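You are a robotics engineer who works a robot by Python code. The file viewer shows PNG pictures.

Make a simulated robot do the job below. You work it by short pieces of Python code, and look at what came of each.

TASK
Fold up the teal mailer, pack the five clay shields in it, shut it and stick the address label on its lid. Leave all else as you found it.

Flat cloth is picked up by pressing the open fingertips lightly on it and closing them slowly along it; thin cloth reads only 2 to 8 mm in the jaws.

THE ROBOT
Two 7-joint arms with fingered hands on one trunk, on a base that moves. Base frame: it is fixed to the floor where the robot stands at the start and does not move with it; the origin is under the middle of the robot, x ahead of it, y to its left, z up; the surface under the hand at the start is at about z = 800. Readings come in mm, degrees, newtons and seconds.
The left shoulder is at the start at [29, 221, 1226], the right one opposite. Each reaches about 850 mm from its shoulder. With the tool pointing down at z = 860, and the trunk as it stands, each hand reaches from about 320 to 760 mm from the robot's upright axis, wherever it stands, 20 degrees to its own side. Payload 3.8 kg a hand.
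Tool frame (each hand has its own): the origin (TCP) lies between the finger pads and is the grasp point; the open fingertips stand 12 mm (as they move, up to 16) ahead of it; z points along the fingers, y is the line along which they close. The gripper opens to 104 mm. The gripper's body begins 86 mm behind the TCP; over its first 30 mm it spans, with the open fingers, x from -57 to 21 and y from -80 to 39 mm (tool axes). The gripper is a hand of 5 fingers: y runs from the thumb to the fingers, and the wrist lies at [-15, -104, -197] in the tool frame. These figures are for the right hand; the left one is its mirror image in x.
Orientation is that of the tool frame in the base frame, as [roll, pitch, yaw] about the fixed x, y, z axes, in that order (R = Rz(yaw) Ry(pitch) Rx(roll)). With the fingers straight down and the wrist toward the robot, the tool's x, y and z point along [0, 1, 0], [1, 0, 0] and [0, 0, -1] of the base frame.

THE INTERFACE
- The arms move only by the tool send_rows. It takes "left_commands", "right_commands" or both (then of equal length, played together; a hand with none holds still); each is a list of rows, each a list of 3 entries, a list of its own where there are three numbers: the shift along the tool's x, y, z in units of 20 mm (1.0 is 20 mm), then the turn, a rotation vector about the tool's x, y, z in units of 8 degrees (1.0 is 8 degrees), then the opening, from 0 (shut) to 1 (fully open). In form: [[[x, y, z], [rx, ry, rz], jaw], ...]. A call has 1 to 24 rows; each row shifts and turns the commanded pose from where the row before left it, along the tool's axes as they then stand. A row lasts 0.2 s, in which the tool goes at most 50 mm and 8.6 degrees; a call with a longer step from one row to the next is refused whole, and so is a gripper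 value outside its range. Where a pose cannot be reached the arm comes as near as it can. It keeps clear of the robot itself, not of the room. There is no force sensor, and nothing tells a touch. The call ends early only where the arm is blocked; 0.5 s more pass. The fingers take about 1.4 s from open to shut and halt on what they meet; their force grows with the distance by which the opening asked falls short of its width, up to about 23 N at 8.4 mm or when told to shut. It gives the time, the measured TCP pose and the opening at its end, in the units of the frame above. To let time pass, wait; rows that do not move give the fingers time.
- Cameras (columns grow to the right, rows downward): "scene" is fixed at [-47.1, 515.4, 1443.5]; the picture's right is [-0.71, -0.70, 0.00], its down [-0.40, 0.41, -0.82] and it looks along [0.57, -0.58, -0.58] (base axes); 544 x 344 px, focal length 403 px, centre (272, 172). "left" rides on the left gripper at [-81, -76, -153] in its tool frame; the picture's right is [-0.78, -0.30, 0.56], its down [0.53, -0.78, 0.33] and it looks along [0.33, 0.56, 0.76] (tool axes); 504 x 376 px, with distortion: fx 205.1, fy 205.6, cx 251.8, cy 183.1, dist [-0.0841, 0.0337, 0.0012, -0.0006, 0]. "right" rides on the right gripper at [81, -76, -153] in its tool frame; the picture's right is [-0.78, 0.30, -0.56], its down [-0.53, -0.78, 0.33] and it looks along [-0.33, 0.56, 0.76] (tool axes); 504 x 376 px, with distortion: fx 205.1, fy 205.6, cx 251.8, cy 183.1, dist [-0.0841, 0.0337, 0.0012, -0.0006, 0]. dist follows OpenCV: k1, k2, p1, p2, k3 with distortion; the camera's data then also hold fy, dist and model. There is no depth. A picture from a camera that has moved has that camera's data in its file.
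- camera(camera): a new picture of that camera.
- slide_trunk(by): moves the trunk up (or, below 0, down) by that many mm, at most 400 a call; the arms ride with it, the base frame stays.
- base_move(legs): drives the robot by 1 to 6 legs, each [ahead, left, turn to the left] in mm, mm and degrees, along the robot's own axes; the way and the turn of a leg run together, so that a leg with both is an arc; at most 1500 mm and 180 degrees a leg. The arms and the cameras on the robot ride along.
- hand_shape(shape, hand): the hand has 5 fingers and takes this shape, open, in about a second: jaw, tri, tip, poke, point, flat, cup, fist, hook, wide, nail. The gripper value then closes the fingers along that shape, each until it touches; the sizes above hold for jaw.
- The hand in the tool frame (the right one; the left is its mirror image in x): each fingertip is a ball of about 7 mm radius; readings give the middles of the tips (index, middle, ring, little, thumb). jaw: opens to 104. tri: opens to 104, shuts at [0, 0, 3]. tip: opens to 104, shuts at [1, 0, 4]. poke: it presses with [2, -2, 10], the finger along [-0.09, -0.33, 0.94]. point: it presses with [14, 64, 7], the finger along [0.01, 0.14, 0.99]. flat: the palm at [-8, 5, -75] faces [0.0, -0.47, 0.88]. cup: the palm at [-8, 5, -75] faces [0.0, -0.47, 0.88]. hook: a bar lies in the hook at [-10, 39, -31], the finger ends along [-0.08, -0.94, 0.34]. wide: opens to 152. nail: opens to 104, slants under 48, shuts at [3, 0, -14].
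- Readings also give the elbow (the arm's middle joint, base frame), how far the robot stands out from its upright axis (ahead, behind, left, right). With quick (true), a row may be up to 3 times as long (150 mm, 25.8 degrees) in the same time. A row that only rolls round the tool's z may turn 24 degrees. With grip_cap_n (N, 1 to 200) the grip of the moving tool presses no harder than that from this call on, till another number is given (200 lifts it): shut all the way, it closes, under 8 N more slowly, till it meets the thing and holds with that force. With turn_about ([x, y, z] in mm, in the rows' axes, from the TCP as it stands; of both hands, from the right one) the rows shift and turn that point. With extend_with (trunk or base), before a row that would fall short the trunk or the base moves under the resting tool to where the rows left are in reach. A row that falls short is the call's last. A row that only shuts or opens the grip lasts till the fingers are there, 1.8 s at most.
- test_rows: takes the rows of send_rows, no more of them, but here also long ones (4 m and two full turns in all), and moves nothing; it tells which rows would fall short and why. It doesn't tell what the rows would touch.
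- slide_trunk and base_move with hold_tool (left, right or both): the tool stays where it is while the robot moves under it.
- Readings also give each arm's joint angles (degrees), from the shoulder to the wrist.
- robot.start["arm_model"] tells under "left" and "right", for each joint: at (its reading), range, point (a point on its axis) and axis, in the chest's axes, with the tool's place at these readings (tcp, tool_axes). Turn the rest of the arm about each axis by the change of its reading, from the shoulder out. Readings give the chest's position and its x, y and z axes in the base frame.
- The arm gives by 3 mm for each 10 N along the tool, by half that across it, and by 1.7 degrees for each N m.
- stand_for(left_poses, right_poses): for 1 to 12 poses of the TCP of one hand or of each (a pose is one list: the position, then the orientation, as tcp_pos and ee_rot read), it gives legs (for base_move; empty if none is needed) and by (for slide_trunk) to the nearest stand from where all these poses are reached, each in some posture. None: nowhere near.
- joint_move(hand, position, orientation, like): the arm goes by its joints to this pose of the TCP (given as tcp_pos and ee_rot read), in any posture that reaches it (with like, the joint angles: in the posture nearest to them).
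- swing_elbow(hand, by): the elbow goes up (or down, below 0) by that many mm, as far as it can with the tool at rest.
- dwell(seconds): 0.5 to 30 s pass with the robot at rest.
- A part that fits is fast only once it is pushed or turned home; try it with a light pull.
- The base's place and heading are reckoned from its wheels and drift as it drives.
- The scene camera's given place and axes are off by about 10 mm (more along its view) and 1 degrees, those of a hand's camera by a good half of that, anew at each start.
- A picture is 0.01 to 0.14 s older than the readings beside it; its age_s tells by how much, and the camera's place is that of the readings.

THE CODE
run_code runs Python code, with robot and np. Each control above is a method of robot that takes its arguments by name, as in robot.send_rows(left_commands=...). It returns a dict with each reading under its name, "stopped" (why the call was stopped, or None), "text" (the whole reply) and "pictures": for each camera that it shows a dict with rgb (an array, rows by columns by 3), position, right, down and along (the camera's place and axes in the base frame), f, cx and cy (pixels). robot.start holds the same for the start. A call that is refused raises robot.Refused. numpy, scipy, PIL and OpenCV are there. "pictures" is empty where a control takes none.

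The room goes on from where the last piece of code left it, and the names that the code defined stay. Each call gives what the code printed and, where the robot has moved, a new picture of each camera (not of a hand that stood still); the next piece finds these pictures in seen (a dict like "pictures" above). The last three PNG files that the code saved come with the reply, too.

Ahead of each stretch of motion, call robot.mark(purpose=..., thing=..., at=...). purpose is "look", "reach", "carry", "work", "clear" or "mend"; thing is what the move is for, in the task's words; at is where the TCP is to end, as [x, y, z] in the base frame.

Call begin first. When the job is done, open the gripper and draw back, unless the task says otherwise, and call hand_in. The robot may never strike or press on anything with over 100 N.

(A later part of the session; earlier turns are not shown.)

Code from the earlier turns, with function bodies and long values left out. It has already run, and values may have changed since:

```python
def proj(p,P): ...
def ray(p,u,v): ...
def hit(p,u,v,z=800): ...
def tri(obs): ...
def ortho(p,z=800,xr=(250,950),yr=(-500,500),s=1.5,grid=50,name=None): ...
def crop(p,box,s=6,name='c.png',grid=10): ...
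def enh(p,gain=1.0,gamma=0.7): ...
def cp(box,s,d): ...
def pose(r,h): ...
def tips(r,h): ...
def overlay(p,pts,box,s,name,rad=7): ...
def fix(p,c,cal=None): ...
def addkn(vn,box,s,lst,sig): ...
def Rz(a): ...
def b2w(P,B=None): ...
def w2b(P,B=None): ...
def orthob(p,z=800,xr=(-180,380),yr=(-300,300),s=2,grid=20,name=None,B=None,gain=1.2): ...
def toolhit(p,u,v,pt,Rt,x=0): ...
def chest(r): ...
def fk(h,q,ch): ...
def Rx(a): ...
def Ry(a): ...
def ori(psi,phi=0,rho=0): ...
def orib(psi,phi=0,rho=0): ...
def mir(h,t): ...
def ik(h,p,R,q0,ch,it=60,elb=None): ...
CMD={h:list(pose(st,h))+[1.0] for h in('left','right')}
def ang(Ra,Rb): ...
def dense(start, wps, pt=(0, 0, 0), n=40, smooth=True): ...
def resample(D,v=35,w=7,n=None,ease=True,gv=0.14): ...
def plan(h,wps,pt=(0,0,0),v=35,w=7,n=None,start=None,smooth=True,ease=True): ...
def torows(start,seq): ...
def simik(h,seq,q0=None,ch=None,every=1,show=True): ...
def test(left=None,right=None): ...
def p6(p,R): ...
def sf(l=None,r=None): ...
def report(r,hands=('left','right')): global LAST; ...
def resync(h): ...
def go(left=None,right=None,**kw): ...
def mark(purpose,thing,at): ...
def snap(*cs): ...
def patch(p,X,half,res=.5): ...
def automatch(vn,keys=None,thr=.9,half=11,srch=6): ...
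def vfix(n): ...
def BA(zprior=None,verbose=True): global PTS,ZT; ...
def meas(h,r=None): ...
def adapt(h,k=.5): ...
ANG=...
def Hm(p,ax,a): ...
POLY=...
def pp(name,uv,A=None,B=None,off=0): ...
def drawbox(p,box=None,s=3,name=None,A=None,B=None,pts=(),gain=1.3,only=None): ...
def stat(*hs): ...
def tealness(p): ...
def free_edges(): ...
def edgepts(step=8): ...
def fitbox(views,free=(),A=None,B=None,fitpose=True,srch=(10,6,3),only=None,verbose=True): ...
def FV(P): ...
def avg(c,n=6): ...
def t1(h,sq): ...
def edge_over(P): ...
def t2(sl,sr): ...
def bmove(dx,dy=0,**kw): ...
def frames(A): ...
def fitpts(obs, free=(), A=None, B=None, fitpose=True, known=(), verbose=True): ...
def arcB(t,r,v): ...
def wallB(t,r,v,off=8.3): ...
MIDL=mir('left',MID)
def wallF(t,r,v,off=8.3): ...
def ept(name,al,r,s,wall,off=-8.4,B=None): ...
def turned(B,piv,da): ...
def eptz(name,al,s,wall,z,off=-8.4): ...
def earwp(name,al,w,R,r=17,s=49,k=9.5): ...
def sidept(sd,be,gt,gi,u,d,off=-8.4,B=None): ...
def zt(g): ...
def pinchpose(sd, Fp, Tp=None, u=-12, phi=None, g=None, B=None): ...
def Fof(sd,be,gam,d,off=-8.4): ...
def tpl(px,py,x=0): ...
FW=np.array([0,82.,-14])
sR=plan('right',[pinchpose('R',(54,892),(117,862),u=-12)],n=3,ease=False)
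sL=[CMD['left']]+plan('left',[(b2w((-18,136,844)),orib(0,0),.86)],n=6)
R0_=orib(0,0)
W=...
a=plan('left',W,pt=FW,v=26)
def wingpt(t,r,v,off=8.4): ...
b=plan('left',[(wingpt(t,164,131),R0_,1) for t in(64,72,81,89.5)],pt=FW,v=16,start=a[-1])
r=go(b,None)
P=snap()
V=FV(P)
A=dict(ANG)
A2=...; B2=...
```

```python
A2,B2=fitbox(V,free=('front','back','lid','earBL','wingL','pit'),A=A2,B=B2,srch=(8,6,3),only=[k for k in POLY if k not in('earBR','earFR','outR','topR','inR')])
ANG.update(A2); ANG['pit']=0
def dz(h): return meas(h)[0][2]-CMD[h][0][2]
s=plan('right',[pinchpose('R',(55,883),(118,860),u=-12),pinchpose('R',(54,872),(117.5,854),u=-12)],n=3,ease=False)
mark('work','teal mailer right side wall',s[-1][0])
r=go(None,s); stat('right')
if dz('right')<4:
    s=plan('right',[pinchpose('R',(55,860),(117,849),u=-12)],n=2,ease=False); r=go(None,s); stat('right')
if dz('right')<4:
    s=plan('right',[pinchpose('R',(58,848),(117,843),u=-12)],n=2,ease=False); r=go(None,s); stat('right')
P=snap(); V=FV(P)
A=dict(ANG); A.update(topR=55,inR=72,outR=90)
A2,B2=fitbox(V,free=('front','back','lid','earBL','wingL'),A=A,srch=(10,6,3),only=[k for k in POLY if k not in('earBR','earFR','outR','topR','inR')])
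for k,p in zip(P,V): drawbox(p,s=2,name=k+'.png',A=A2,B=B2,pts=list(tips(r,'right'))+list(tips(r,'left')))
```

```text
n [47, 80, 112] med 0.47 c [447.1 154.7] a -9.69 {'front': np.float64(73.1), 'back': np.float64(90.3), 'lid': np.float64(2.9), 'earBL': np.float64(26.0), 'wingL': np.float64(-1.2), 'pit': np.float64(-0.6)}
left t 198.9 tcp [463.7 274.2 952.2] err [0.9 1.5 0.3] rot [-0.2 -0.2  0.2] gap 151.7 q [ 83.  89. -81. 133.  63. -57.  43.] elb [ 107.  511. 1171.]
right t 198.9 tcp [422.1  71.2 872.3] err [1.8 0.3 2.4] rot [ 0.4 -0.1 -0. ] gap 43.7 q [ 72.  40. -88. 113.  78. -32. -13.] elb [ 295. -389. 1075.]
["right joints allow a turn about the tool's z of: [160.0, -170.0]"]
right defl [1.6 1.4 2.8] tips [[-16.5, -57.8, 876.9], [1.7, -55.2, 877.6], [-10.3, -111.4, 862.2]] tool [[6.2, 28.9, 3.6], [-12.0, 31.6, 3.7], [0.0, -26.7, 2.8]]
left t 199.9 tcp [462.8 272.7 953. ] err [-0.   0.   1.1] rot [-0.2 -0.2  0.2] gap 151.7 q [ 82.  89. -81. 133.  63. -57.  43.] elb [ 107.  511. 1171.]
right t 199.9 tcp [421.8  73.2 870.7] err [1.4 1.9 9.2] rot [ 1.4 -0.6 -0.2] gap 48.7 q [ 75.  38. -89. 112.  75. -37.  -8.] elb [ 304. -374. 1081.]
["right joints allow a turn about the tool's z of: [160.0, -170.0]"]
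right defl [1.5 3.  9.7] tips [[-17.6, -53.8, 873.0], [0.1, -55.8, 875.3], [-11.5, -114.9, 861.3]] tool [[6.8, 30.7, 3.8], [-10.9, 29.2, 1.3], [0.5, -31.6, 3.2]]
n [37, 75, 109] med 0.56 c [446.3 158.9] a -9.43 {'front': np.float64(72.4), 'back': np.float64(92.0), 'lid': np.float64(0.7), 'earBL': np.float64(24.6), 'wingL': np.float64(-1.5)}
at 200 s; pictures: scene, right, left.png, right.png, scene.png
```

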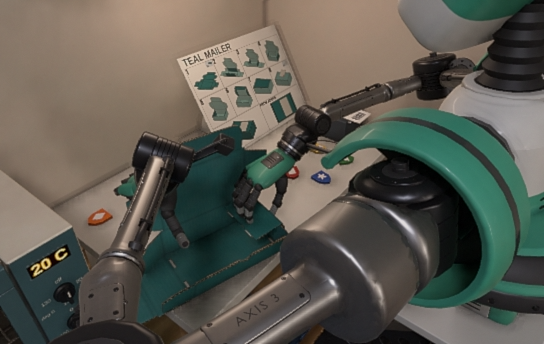

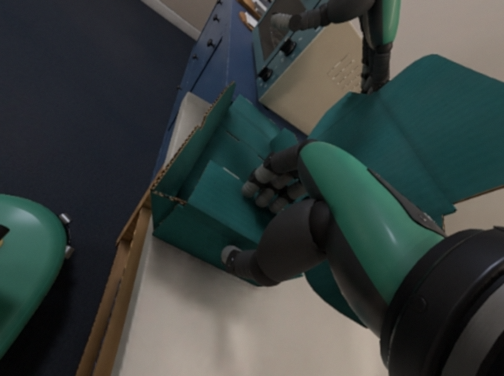

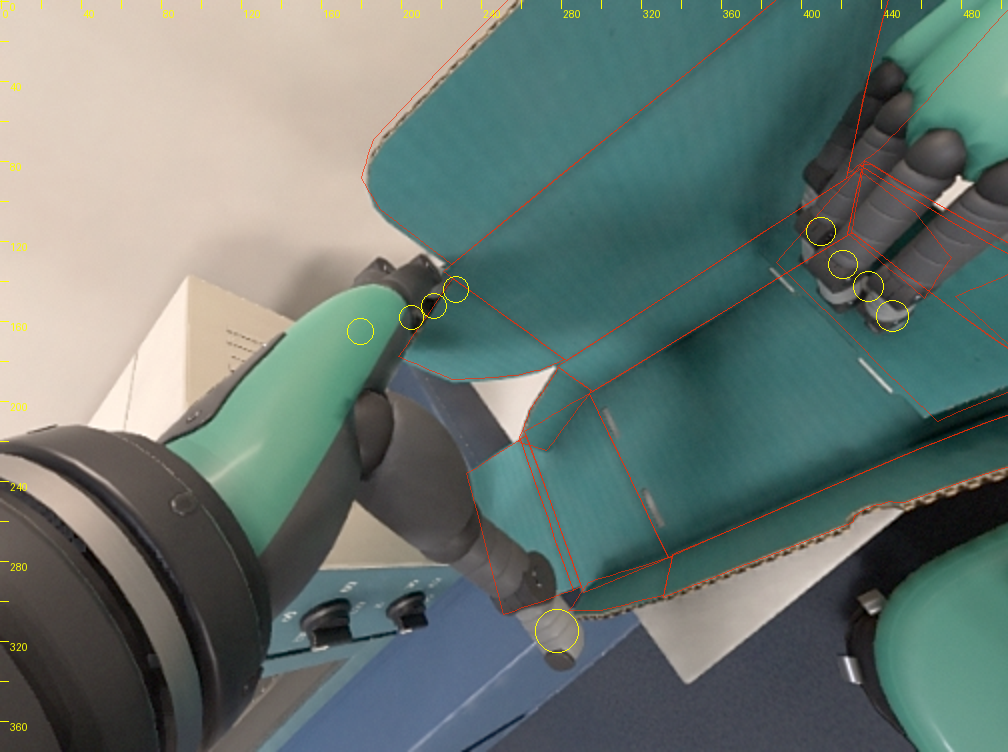

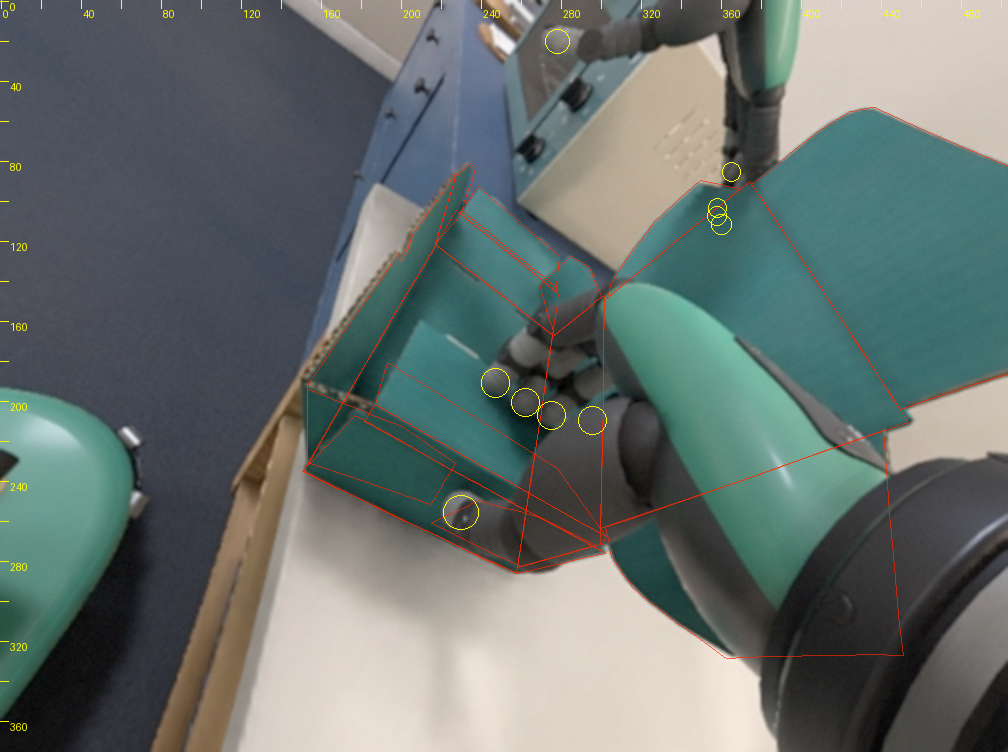

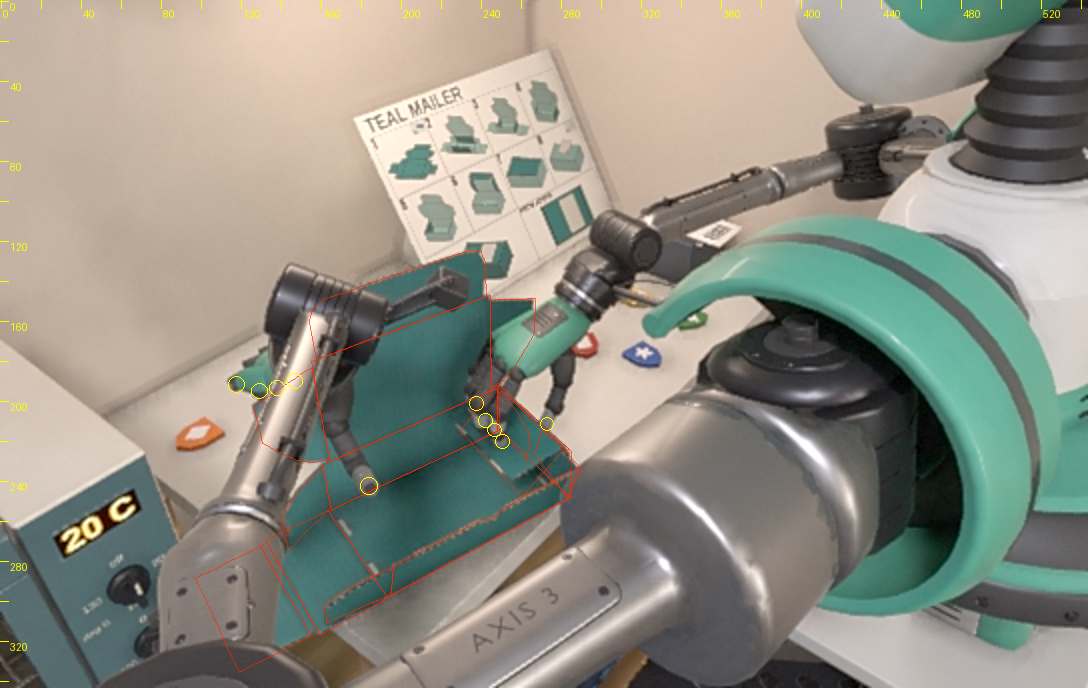

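```python
BOX=B2; ANG.update(A2)
A=dict(ANG); A.update(topR=40,inR=60,outR=90)
for k,p in zip(P,V):
    if k=='right': crop(enh(p,2.4),(140,150,260,260),9,k+'.png'); drawbox(p,box=(140,150,260,260),s=9,name='r2.png',A=A,gain=2.4)
    if k=='scene': drawbox(p,box=(215,170,305,260),s=10,name=k+'.png',A=A,gain=2.2)
```

```text
at 200 s; pictures: right.png, r2.png, scene.png
```

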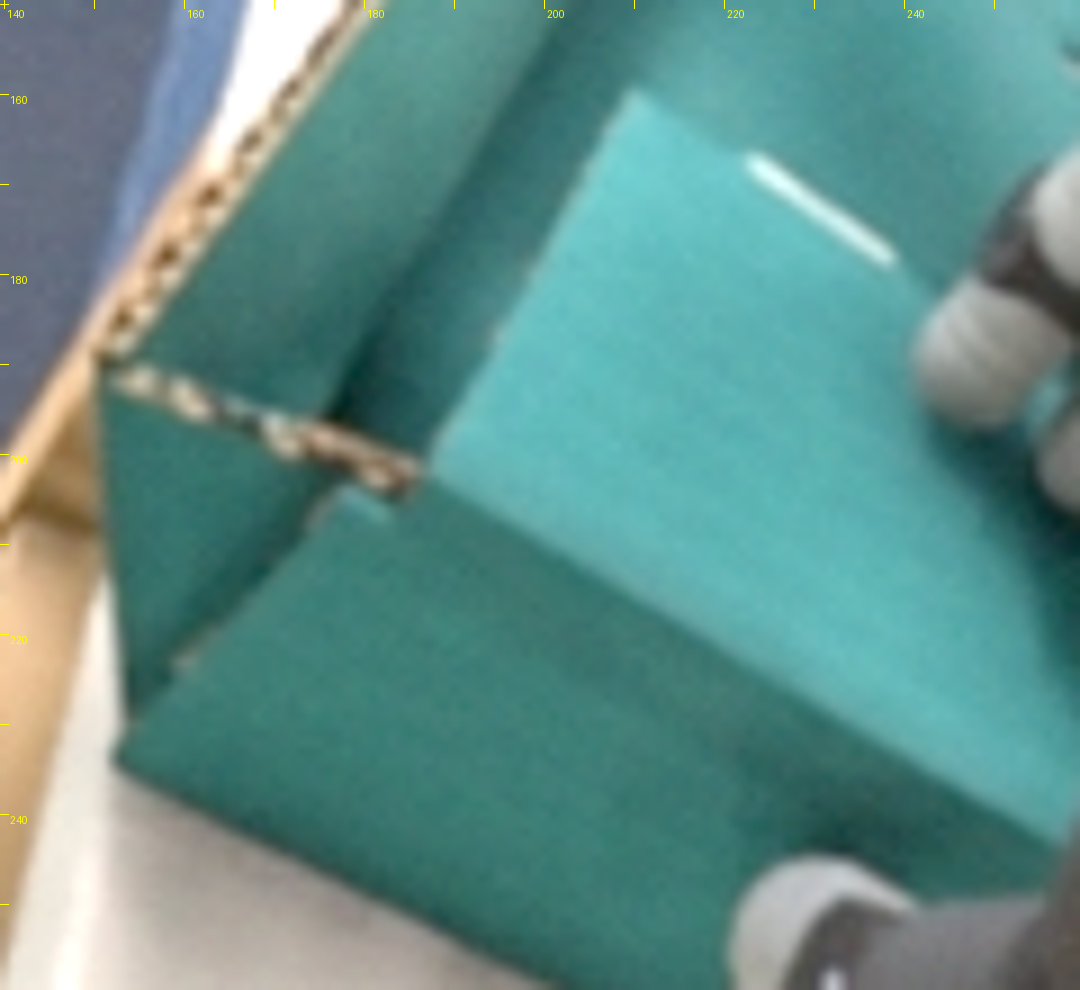

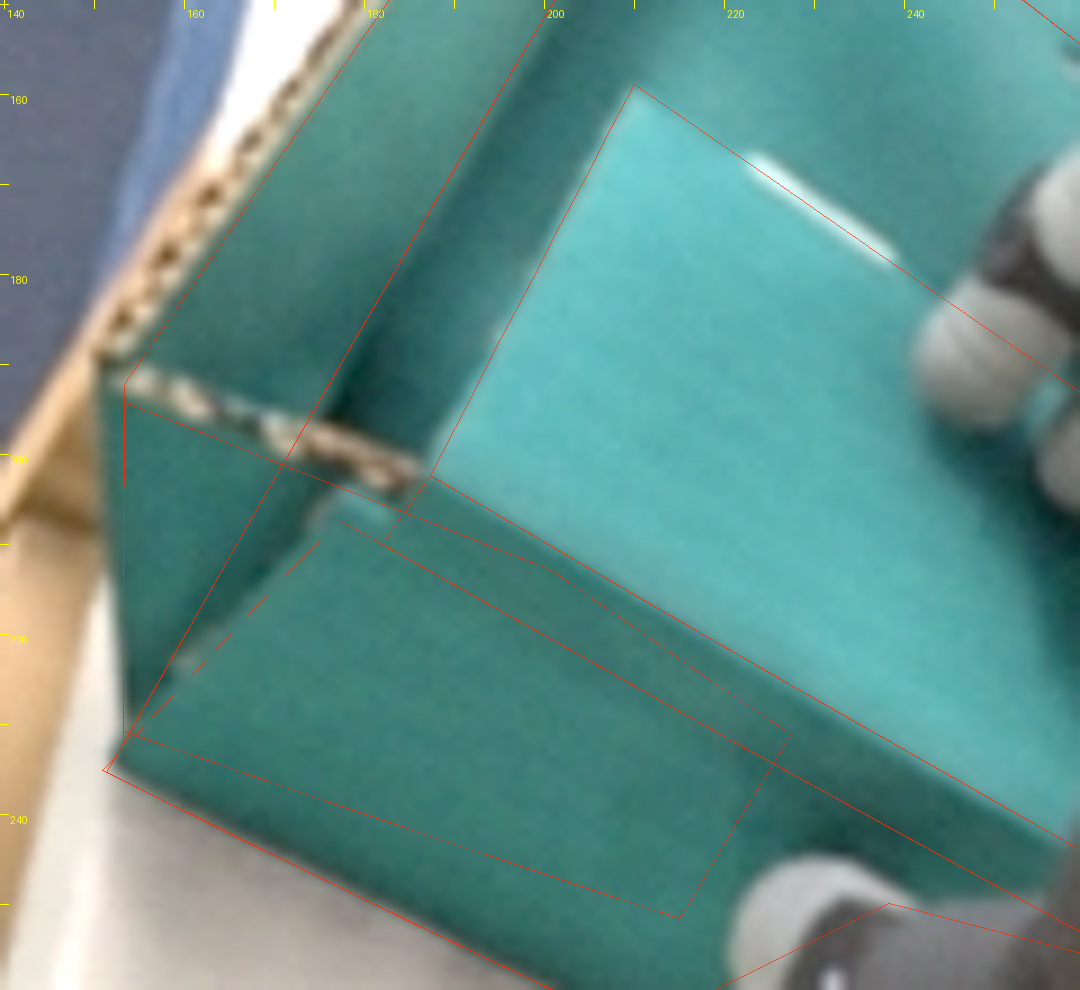

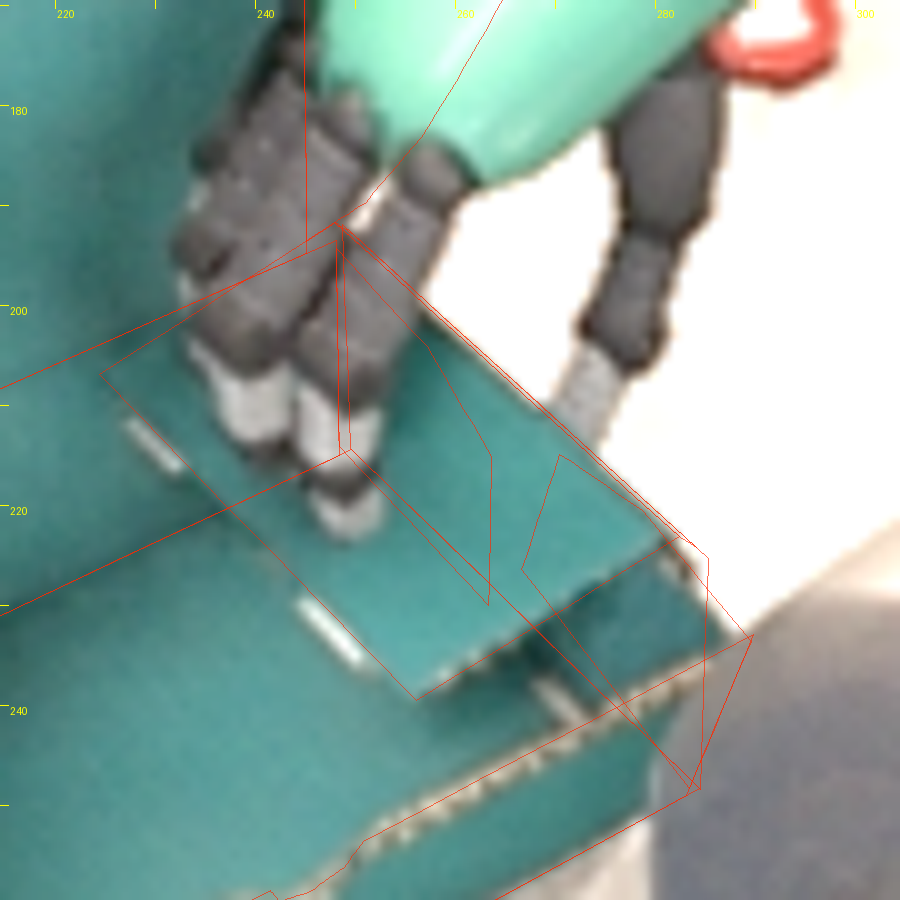

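```python
c=CMD['right']; dv=b2w((0,3.5,0))-b2w((0,0,0))
sR=plan('right',[(c[0]+dv,c[1],c[2])],n=1,ease=False)
f0=w2b(CMD['left'][0]+CMD['left'][1]@FW); print(f0)
R0_=CMD['left'][1]; Rl=orib(-20,-3); pT=b2w((-4,25,888))-Rl@MIDL
W=[(b2w(f0+[8,0,10]),R0_,1),(b2w(f0+[4,0,31]),R0_,1),(b2w((45,112,998)),orib(-3,-1),1),(b2w((25,55,950)),orib(-13,-3),1),(pT+Rl@FW,Rl,1)]
sL=[CMD['left']]+plan('left',W,pt=FW,v=28)
print([w2b(x[0]+x[1]@FW).round().tolist() for x in sL]); t2(sL,sR); simik('left',sL,every=3)
mark('reach','teal mailer front wall',sL[-1][0]); r=go(sL,sR)
r=robot.hand_shape(shape='jaw',hand='left'); CMD['left'][2]=1.; report(r)
P=snap(); V=FV(P)
A=dict(ANG); A.update(topR=40,inR=60,outR=90,back=88)
A2,B2=fitbox(V,free=('front','back','lid','earBL'),A=A,srch=(14,10,6,3),only=[k for k in POLY if k not in('earBR','earFR','outR','topR','inR')])
BOX=B2; stat()
for k,p in zip(P,V): drawbox(p,s=2,name=k+'.png',A=A2,B=B2,pts=list(tips(r,'right'))+list(tips(r,'left')))
```

```text
[ 79.68215834 115.0558679  965.92045248]
[[80.0, 115.0, 966.0], [88.0, 115.0, 975.0], [81.0, 115.0, 997.0], [56.0, 113.0, 998.0], [35.0, 102.0, 990.0], [30.0, 80.0, 972.0], [26.0, 58.0, 953.0], [21.0, 37.0, 934.0], [17.0, 17.0, 915.0], [15.0, 7.0, 905.0]]
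10 ['every row is in reach']
0 [463. 273. 952.] q [ 82.  89. -81. 133.  62. -57.  43.] e0.0 elb [ 107.  512. 1169.] wr [ 362.  305. 1149.]
3 [439. 278. 985.] q [ 86.  94. -77. 137.  71. -60.  37.] e0.0 elb [  82.  514. 1178.] wr [ 342.  313. 1183.]
6 [405. 243. 943.] q [ 82.  94. -82. 142.  68. -55.  32.] e0.0 elb [  81.  514. 1175.] wr [ 323.  292. 1145.]
9 [390. 204. 895.] q [ 77.  88. -87. 142.  57. -50.  34.] e0.0 elb [ 110.  512. 1161.] wr [ 316.  263. 1098.]
left t 202.4 tcp [390.6 205.6 896.6] err [0.3 2.  1.2] rot [ 0.2 -0.1  0.2] gap 151.7 q [ 74.  88. -84. 142.  57. -51.  34.] elb [ 111.  513. 1163.]
right t 202.4 tcp [424.6  77.8 868.2] err [3.7 3.  6.7] rot [ 1.1 -0.4 -0.1] gap 50.3 q [ 74.  37. -89. 112.  75. -37.  -8.] elb [ 304. -374. 1078.]
["left joints allow a turn about the tool's z of: [210.0, 0.0]", "right joints allow a turn about the tool's z of: [160.0, -170.0]"]
left t 203.3 tcp [390.6 205.6 896.9] err [0.3 2.  1.5] rot [ 0.1 -0.3  0.2] gap 97.7 q [ 74.  89. -84. 142.  58. -51.  34.] elb [ 108.  510. 1163.]
right t 203.3 tcp [423.7  77.7 868.8] err [2.8 2.9 7.3] rot [ 1.1 -0.3 -0.1] gap 48.9 q [ 74.  37. -89. 112.  75. -38.  -8.] elb [ 304. -374. 1078.]
n [42, 84, 145] med 0.77 c [448.3 159.5] a -9.32 {'front': np.float64(72.0), 'back': np.float64(90.2), 'lid': np.float64(3.1), 'earBL': np.float64(25.9)}
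left defl [0.4 2.3 1.6] tips [[-11.2, 9.9, 890.6], [-3.6, 25.4, 891.0], [-121.7, 54.6, 898.5]] tool [[-6.6, 59.2, 3.4], [10.6, 61.0, 3.0], [-2.1, -60.2, 1.3]]
right defl [1.8 3.3 7.4] tips [[-17.0, -52.3, 871.1], [0.2, -49.1, 871.3], [-11.6, -113.5, 860.1]] tool [[6.2, 32.2, 4.0], [-10.9, 35.5, 4.5], [0.3, -29.9, 2.9]]
at 205 s; pictures: scene, right, left, left.png, right.png, scene.png
```

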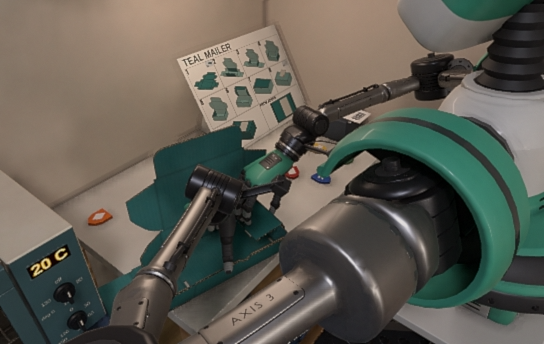

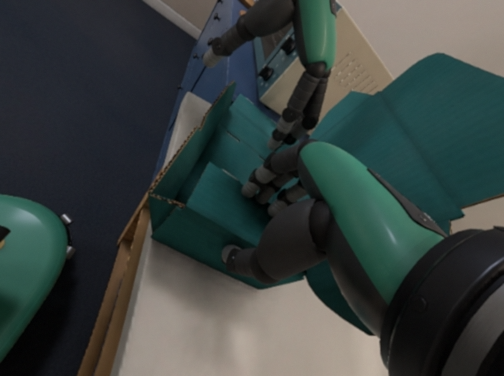

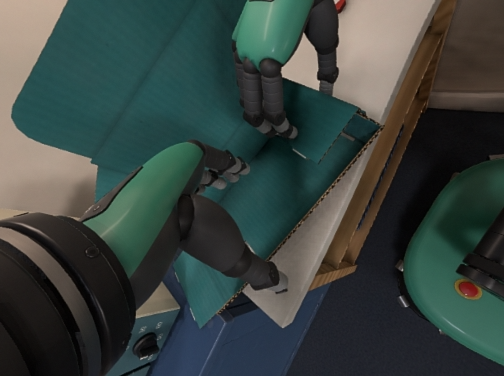

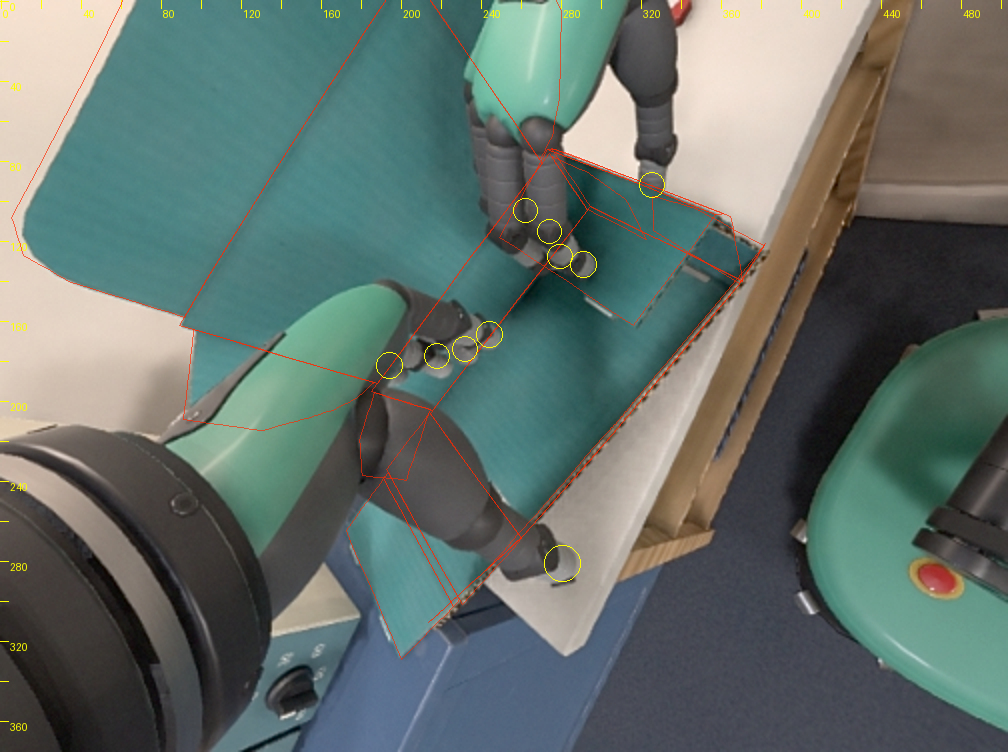

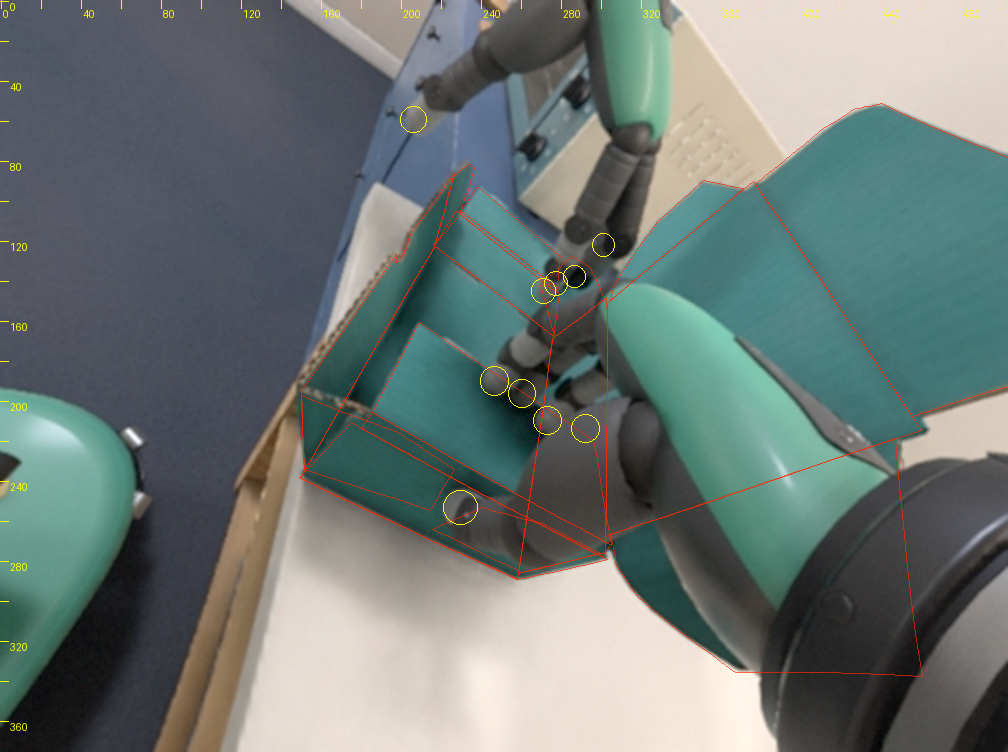

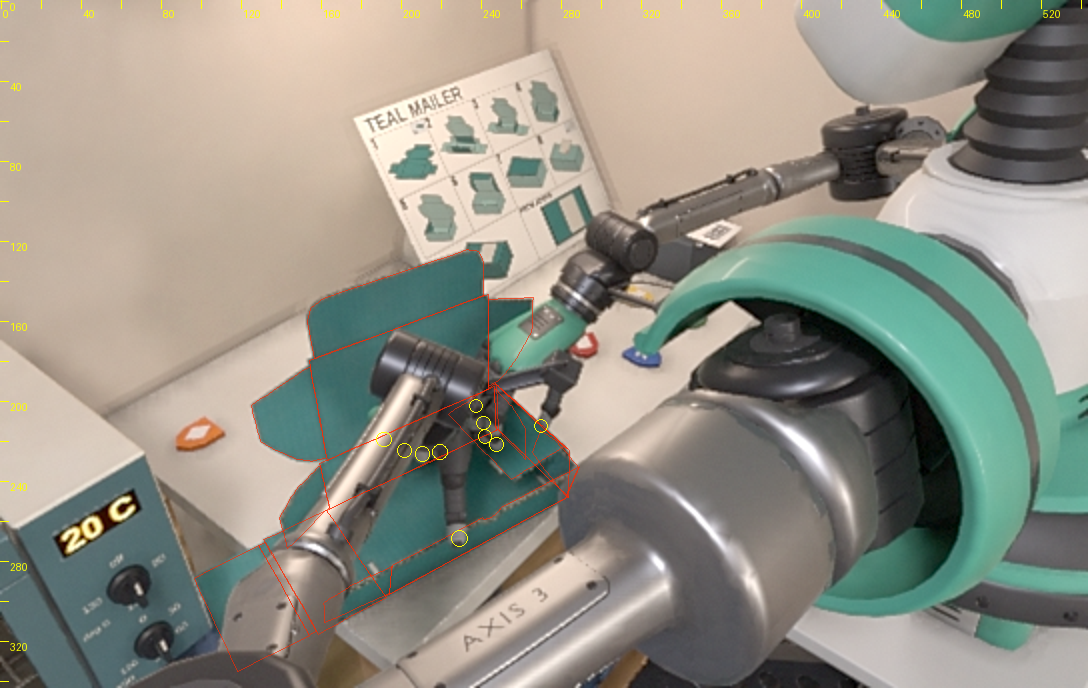

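```python
ANG.update(A2)
Rl=orib(-20,-3)
a=plan('left',[(b2w((-6,24,815)),Rl,1)],pt=MIDL,n=4)
a+=plan('left',[(b2w((-6,24,801.5)),Rl,1)],pt=MIDL,n=2,start=a[-1],ease=False)
b=plan('left',[(b2w((-6,24,801.5)),orib(-55,-3),1)],pt=MIDL,n=7,start=a[-1])
sR=[CMD['right']]*(len(a)+1)+plan('right',[pinchpose('R',(51,870),(110.5,858),u=-12)],n=2,ease=False)
t2(a+b,sR)
mark('work','teal mailer front wall',b[-1][0]); r=go(a+b,sR)
P=snap(); V=FV(P)
A=dict(ANG); A.update(front=88)
A2,B2=fitbox(V,free=('front','back','lid','earBL'),A=A,srch=(14,10,6,3),only=[k for k in POLY if k not in('earBR','earFR','outR','topR','inR')])
BOX=B2; stat()
for k,p in zip(P,V): drawbox(p,s=2,name=k+'.png',A=A2,B=B2,pts=list(tips(r,'right'))+list(tips(r,'left')))
```

```text
13 ['every row is in reach']
left t 210.2 tcp [413.3 230.6 815.3] err [ 2.  -1.6  6.4] rot [-0.9 -1.3  0.7] gap 94.9 q [ 71.  82. -92. 120.  93. -37. -35.] elb [ 137.  506. 1142.]
right t 210.2 tcp [424.3  80.5 872.2] err [ 1.  -0.4  1.3] rot [-0.1 -0.1 -0.2] gap 45.3 q [ 74.  36. -89. 111.  75. -37.  -8.] elb [ 305. -371. 1080.]
["left joints allow a turn about the tool's z of: [170.0, -150.0]", "right joints allow a turn about the tool's z of: [160.0, -170.0]"]
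n [42, 79, 111] med 0.30 c [456. 163.] a -16.42 {'front': np.float64(80.3), 'back': np.float64(80.1), 'lid': np.float64(4.7), 'earBL': np.float64(63.1)}
left defl [ 2.6 -0.5  6.4] tips [[-24.6, 5.0, 810.2], [-9.5, 13.3, 810.4], [-98.3, 95.8, 816.5]] tool [[-6.6, 59.2, 3.4], [10.2, 63.4, 3.3], [1.2, -57.6, 0.4]]
right defl [1.  0.1 1.3] tips [[-17.3, -59.7, 873.9], [0.4, -56.2, 874.7], [-3.6, -117.2, 863.5]] tool [[6.8, 29.2, 4.1], [-11.2, 30.7, 3.6], [0.1, -30.4, 2.8]]
at 212 s; pictures: scene, right, left, left.png, right.png, scene.png
```

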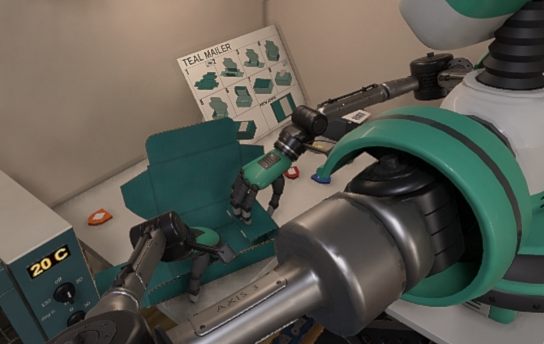

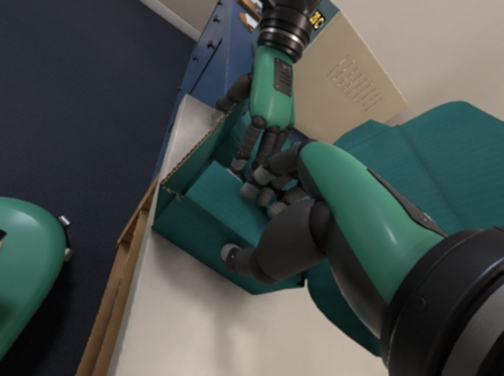

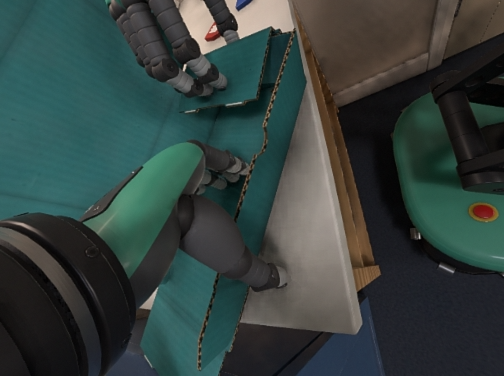

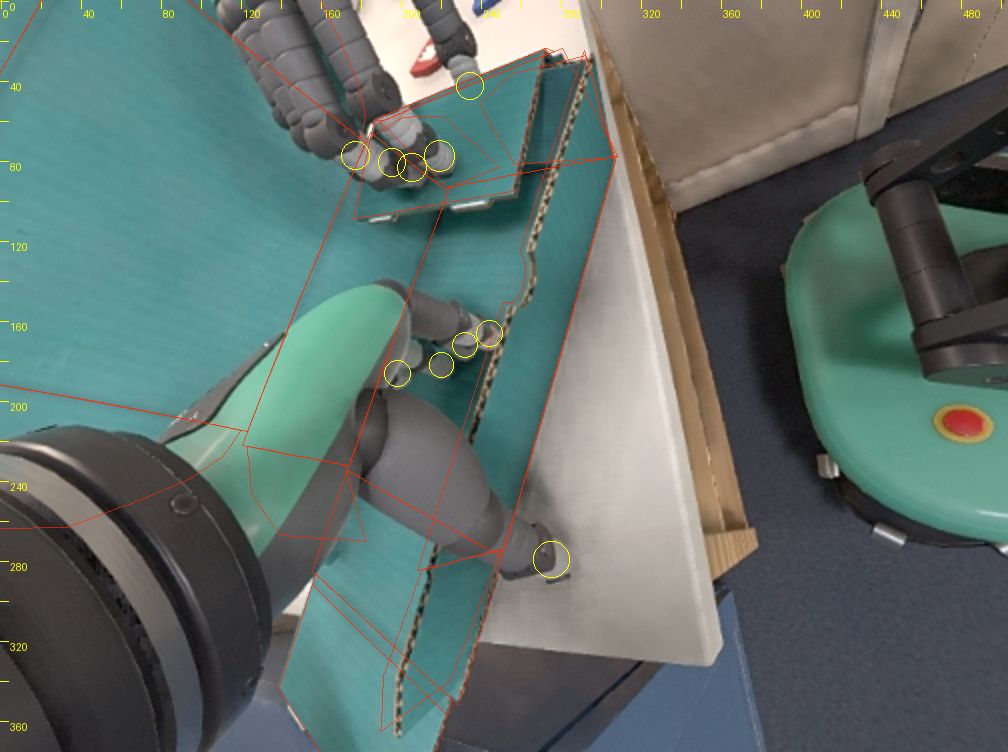

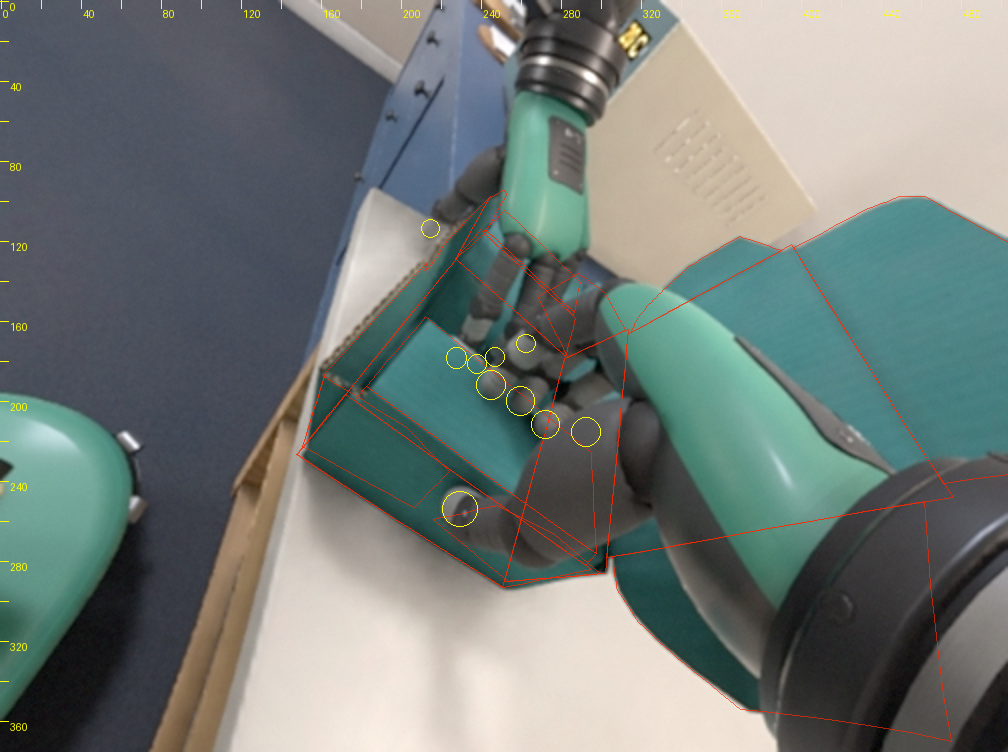

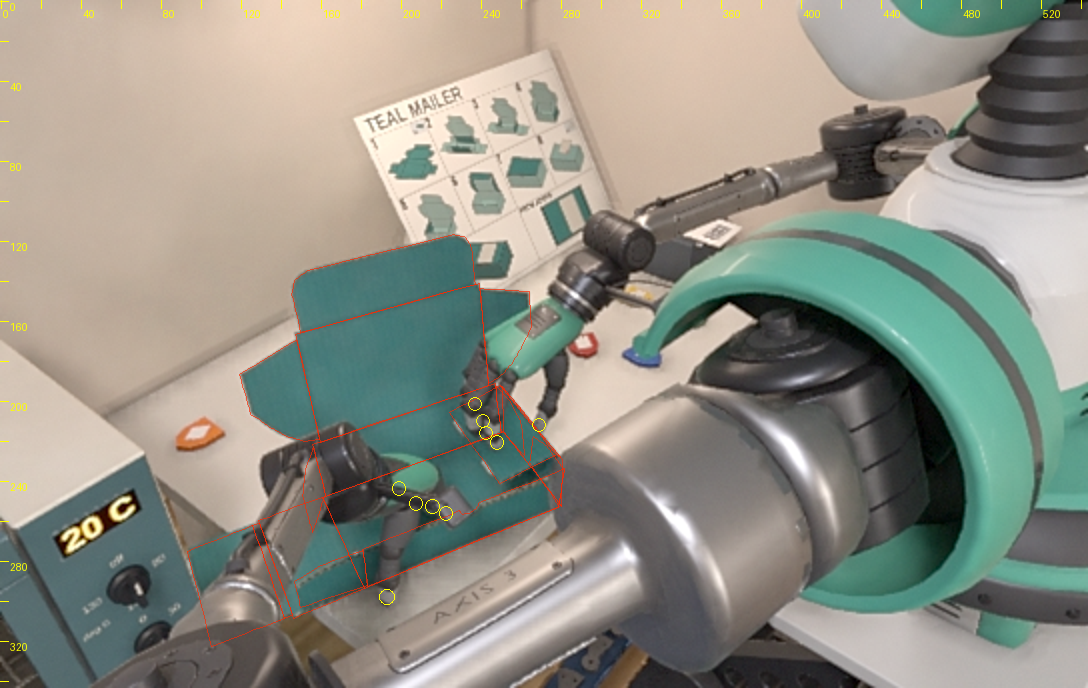

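```python
ANG.update(A2); ANG['earBL']=26
mark('work','teal mailer right side wall',pinchpose('R',(62,840),(116,838),u=-8)[0])
for Fp,Tp in(((56,864),(114.5,853)),((57,853),(115,847)),((62,840),(116,838))):
    s=plan('right',[pinchpose('R',Fp,Tp,u=-8)],n=2,ease=False); r=go(None,s); stat('right')
    if dz('right')>4.5: break
P=snap(); V=FV(P)
A=dict(ANG); A.update(topR=55,inR=65,outR=90)
A2,B2=fitbox(V,free=('front','back','lid'),A=A,srch=(10,6,3),only=[k for k in POLY if k not in('earBR','earFR','outR','topR','inR','earBL')])
BOX=B2
for k,p in zip(P,V): drawbox(p,s=2,name=k+'.png',A=A2,B=B2,pts=list(tips(r,'right'))+list(tips(r,'left')))
```

```text
left t 213.2 tcp [413.8 228.9 815.5] err [ 2.5 -3.3  6.6] rot [-1.4 -1.5  0.1] gap 92.3 q [ 71.  82. -92. 120.  94. -36. -37.] elb [ 133.  504. 1143.]
right t 213.2 tcp [425.2  81.6 867.1] err [ 1.2 -1.1  1.7] rot [-0.   0.1 -0.1] gap 45.1 q [ 73.  36. -88. 113.  62. -39.   7.] elb [ 306. -368. 1072.]
["right joints allow a turn about the tool's z of: [150.0, -180.0]"]
right defl [ 1.  -0.1  1.5] tips [[-11.9, -57.1, 868.5], [4.3, -56.4, 868.0], [-6.4, -118.1, 858.7]] tool [[5.5, 29.4, 4.1], [-10.7, 30.0, 4.7], [-0.1, -32.3, 2.5]]
left t 214.3 tcp [413.3 229.2 815.1] err [ 2.  -3.   6.2] rot [-1.3 -1.4  0.1] gap 91.2 q [ 71.  82. -92. 120.  94. -37. -36.] elb [ 137.  507. 1143.]
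right t 214.3 tcp [424.4  82.6 859. ] err [0.5 0.  2.1] rot [ 0.2 -0.2 -0.1] gap 41.6 q [ 75.  33. -90. 112.  63. -43.   8.] elb [ 317. -354. 1080.]
["right joints allow a turn about the tool's z of: [160.0, -180.0]"]
right defl [ 0.6 -0.4  1.9] tips [[-14.1, -59.5, 858.0], [3.5, -57.5, 858.1], [-7.7, -114.3, 852.8]] tool [[6.6, 26.3, 3.8], [-11.0, 28.3, 3.9], [0.1, -28.8, 3.2]]
left t 215.6 tcp [412.1 229.9 815.5] err [ 0.8 -2.3  6.6] rot [-1.4 -1.5  0. ] gap 95.0 q [ 71.  82. -92. 120.  94. -37. -36.] elb [ 138.  507. 1145.]
right t 215.6 tcp [423.8  82.2 852.7] err [0.6 2.1 6.9] rot [ 0.6 -0.6 -0.2] gap 40.7 q [ 76.  31. -91. 110.  64. -46.   9.] elb [ 318. -349. 1078.]
["right joints allow a turn about the tool's z of: [160.0, -170.0]"]
right defl [0.4 1.6 7.5] tips [[-12.8, -60.8, 849.8], [3.1, -58.2, 850.3], [-8.5, -114.1, 848.5]] tool [[4.9, 25.6, 4.2], [-11.0, 28.3, 3.9], [0.4, -27.7, 2.8]]
n [44, 59, 106] med 0.31 c [456.2 163.2] a -16.44 {'front': np.float64(79.8), 'back': np.float64(81.4), 'lid': np.float64(1.2)}
at 217 s; pictures: scene, right, left.png, right.png, scene.png
```

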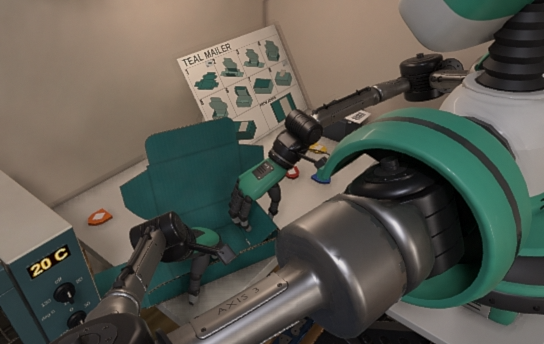

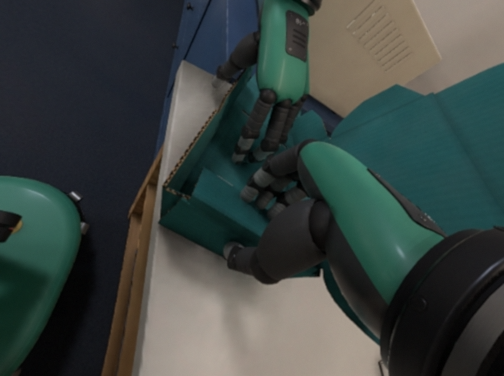

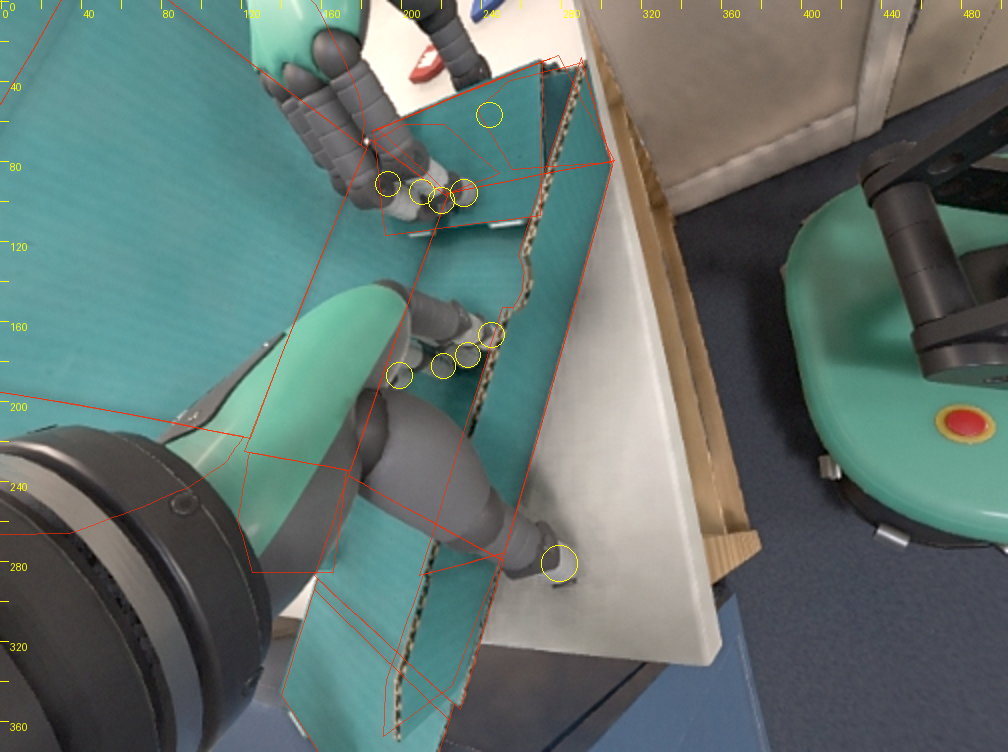

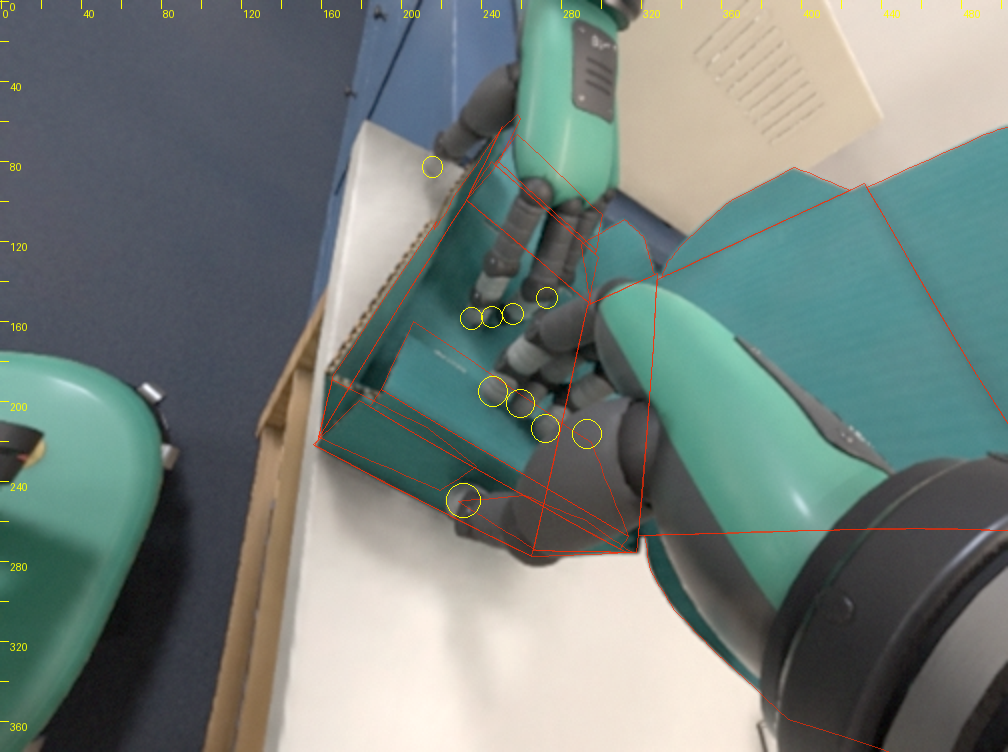

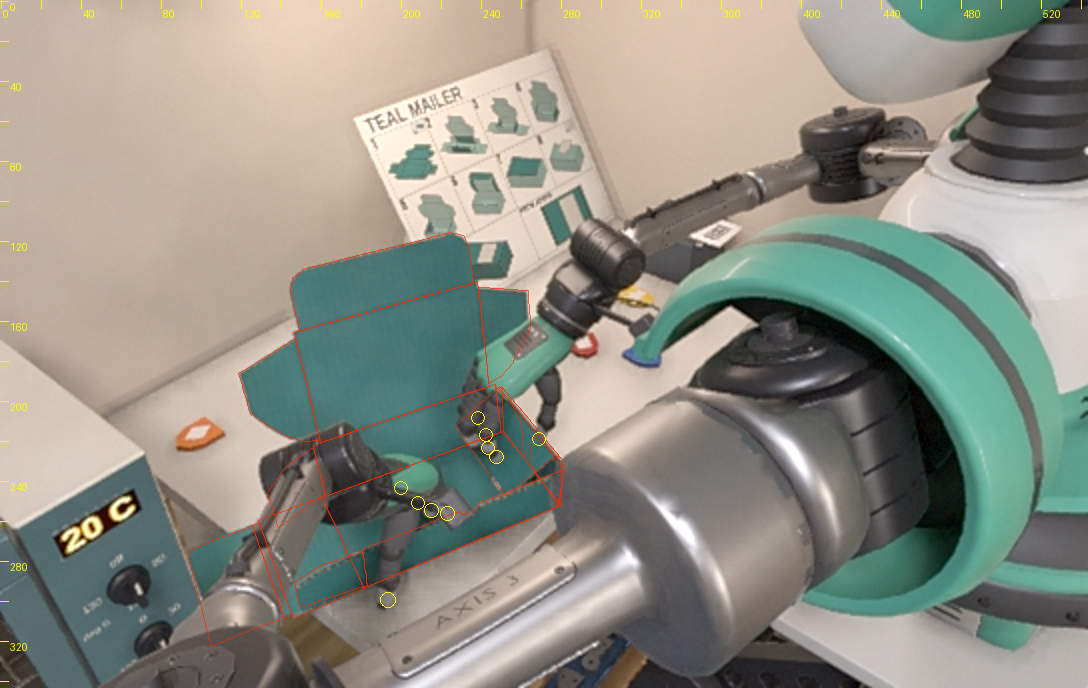

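```python
ANG.update(A2)
pl=CMD['left'][0]+CMD['left'][1]@MIDL
print(w2b(pl), np.degrees(np.arctan2(CMD['left'][1][1,1],CMD['left'][1][0,1]))-BOX['a'])
sR=plan('right',[pinchpose('R',(57,854),(114,848),u=-8)],n=2,ease=False)
sL=[CMD['left']]*2+plan('left',[(pl,Rz(-9)@CMD['left'][1],1)],pt=MIDL,n=3,ease=False)
t2(sL,sR)
r=go(sL,sR)
P=snap(); V=FV(P)
A=dict(ANG); A.update(front=88)
A2,B2=fitbox(V,free=('front','back','lid'),A=A,srch=(10,6,3),only=[k for k in POLY if k not in('earBR','earFR','outR','topR','inR','earBL')])
BOX=B2; stat()
for k,p in zip(P,V): drawbox(p,s=2,name=k+'.png',A=A2,B=B2,pts=list(tips(r,'right'))+list(tips(r,'left')))
```

```text
[-15.47918994  17.3346243  801.5       ] -47.87318181801168
5 ['every row is in reach']
left t 220.8 tcp [420.5 236.  814.7] err [ 1.2 -1.1  5.8] rot [-1.3 -1.5  0.5] gap 95.8 q [ 71.  80. -90. 115. 103. -42. -51.] elb [ 148.  498. 1138.]
right t 220.8 tcp [424.6  82.5 858.3] err [ 0.3 -0.7  0.4] rot [-0.1 -0.1  0. ] gap 42.7 q [ 75.  33. -90. 111.  64. -43.   8.] elb [ 312. -354. 1079.]
["left joints allow a turn about the tool's z of: [160.0, -170.0]", "right joints allow a turn about the tool's z of: [160.0, -180.0]"]
n [57, 75, 109] med 0.41 c [456.8 163.3] a -16.28 {'front': np.float64(85.3), 'back': np.float64(79.4), 'lid': np.float64(4.1)}
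left defl [ 1.7 -0.9  6.5] tips [[-28.0, 6.7, 809.8], [-13.7, 16.5, 810.2], [-89.4, 108.3, 814.8]] tool [[-6.6, 59.2, 3.4], [10.7, 58.9, 3.4], [-1.7, -59.5, 1.2]]
right defl [ 0.4 -0.9  0.6] tips [[-13.0, -59.3, 856.0], [2.8, -58.1, 857.3], [-8.5, -115.7, 852.0]] tool [[4.8, 26.9, 5.1], [-11.0, 28.3, 3.9], [0.2, -29.6, 3.3]]
at 222 s; pictures: scene, right, left, left.png, right.png, scene.png
```

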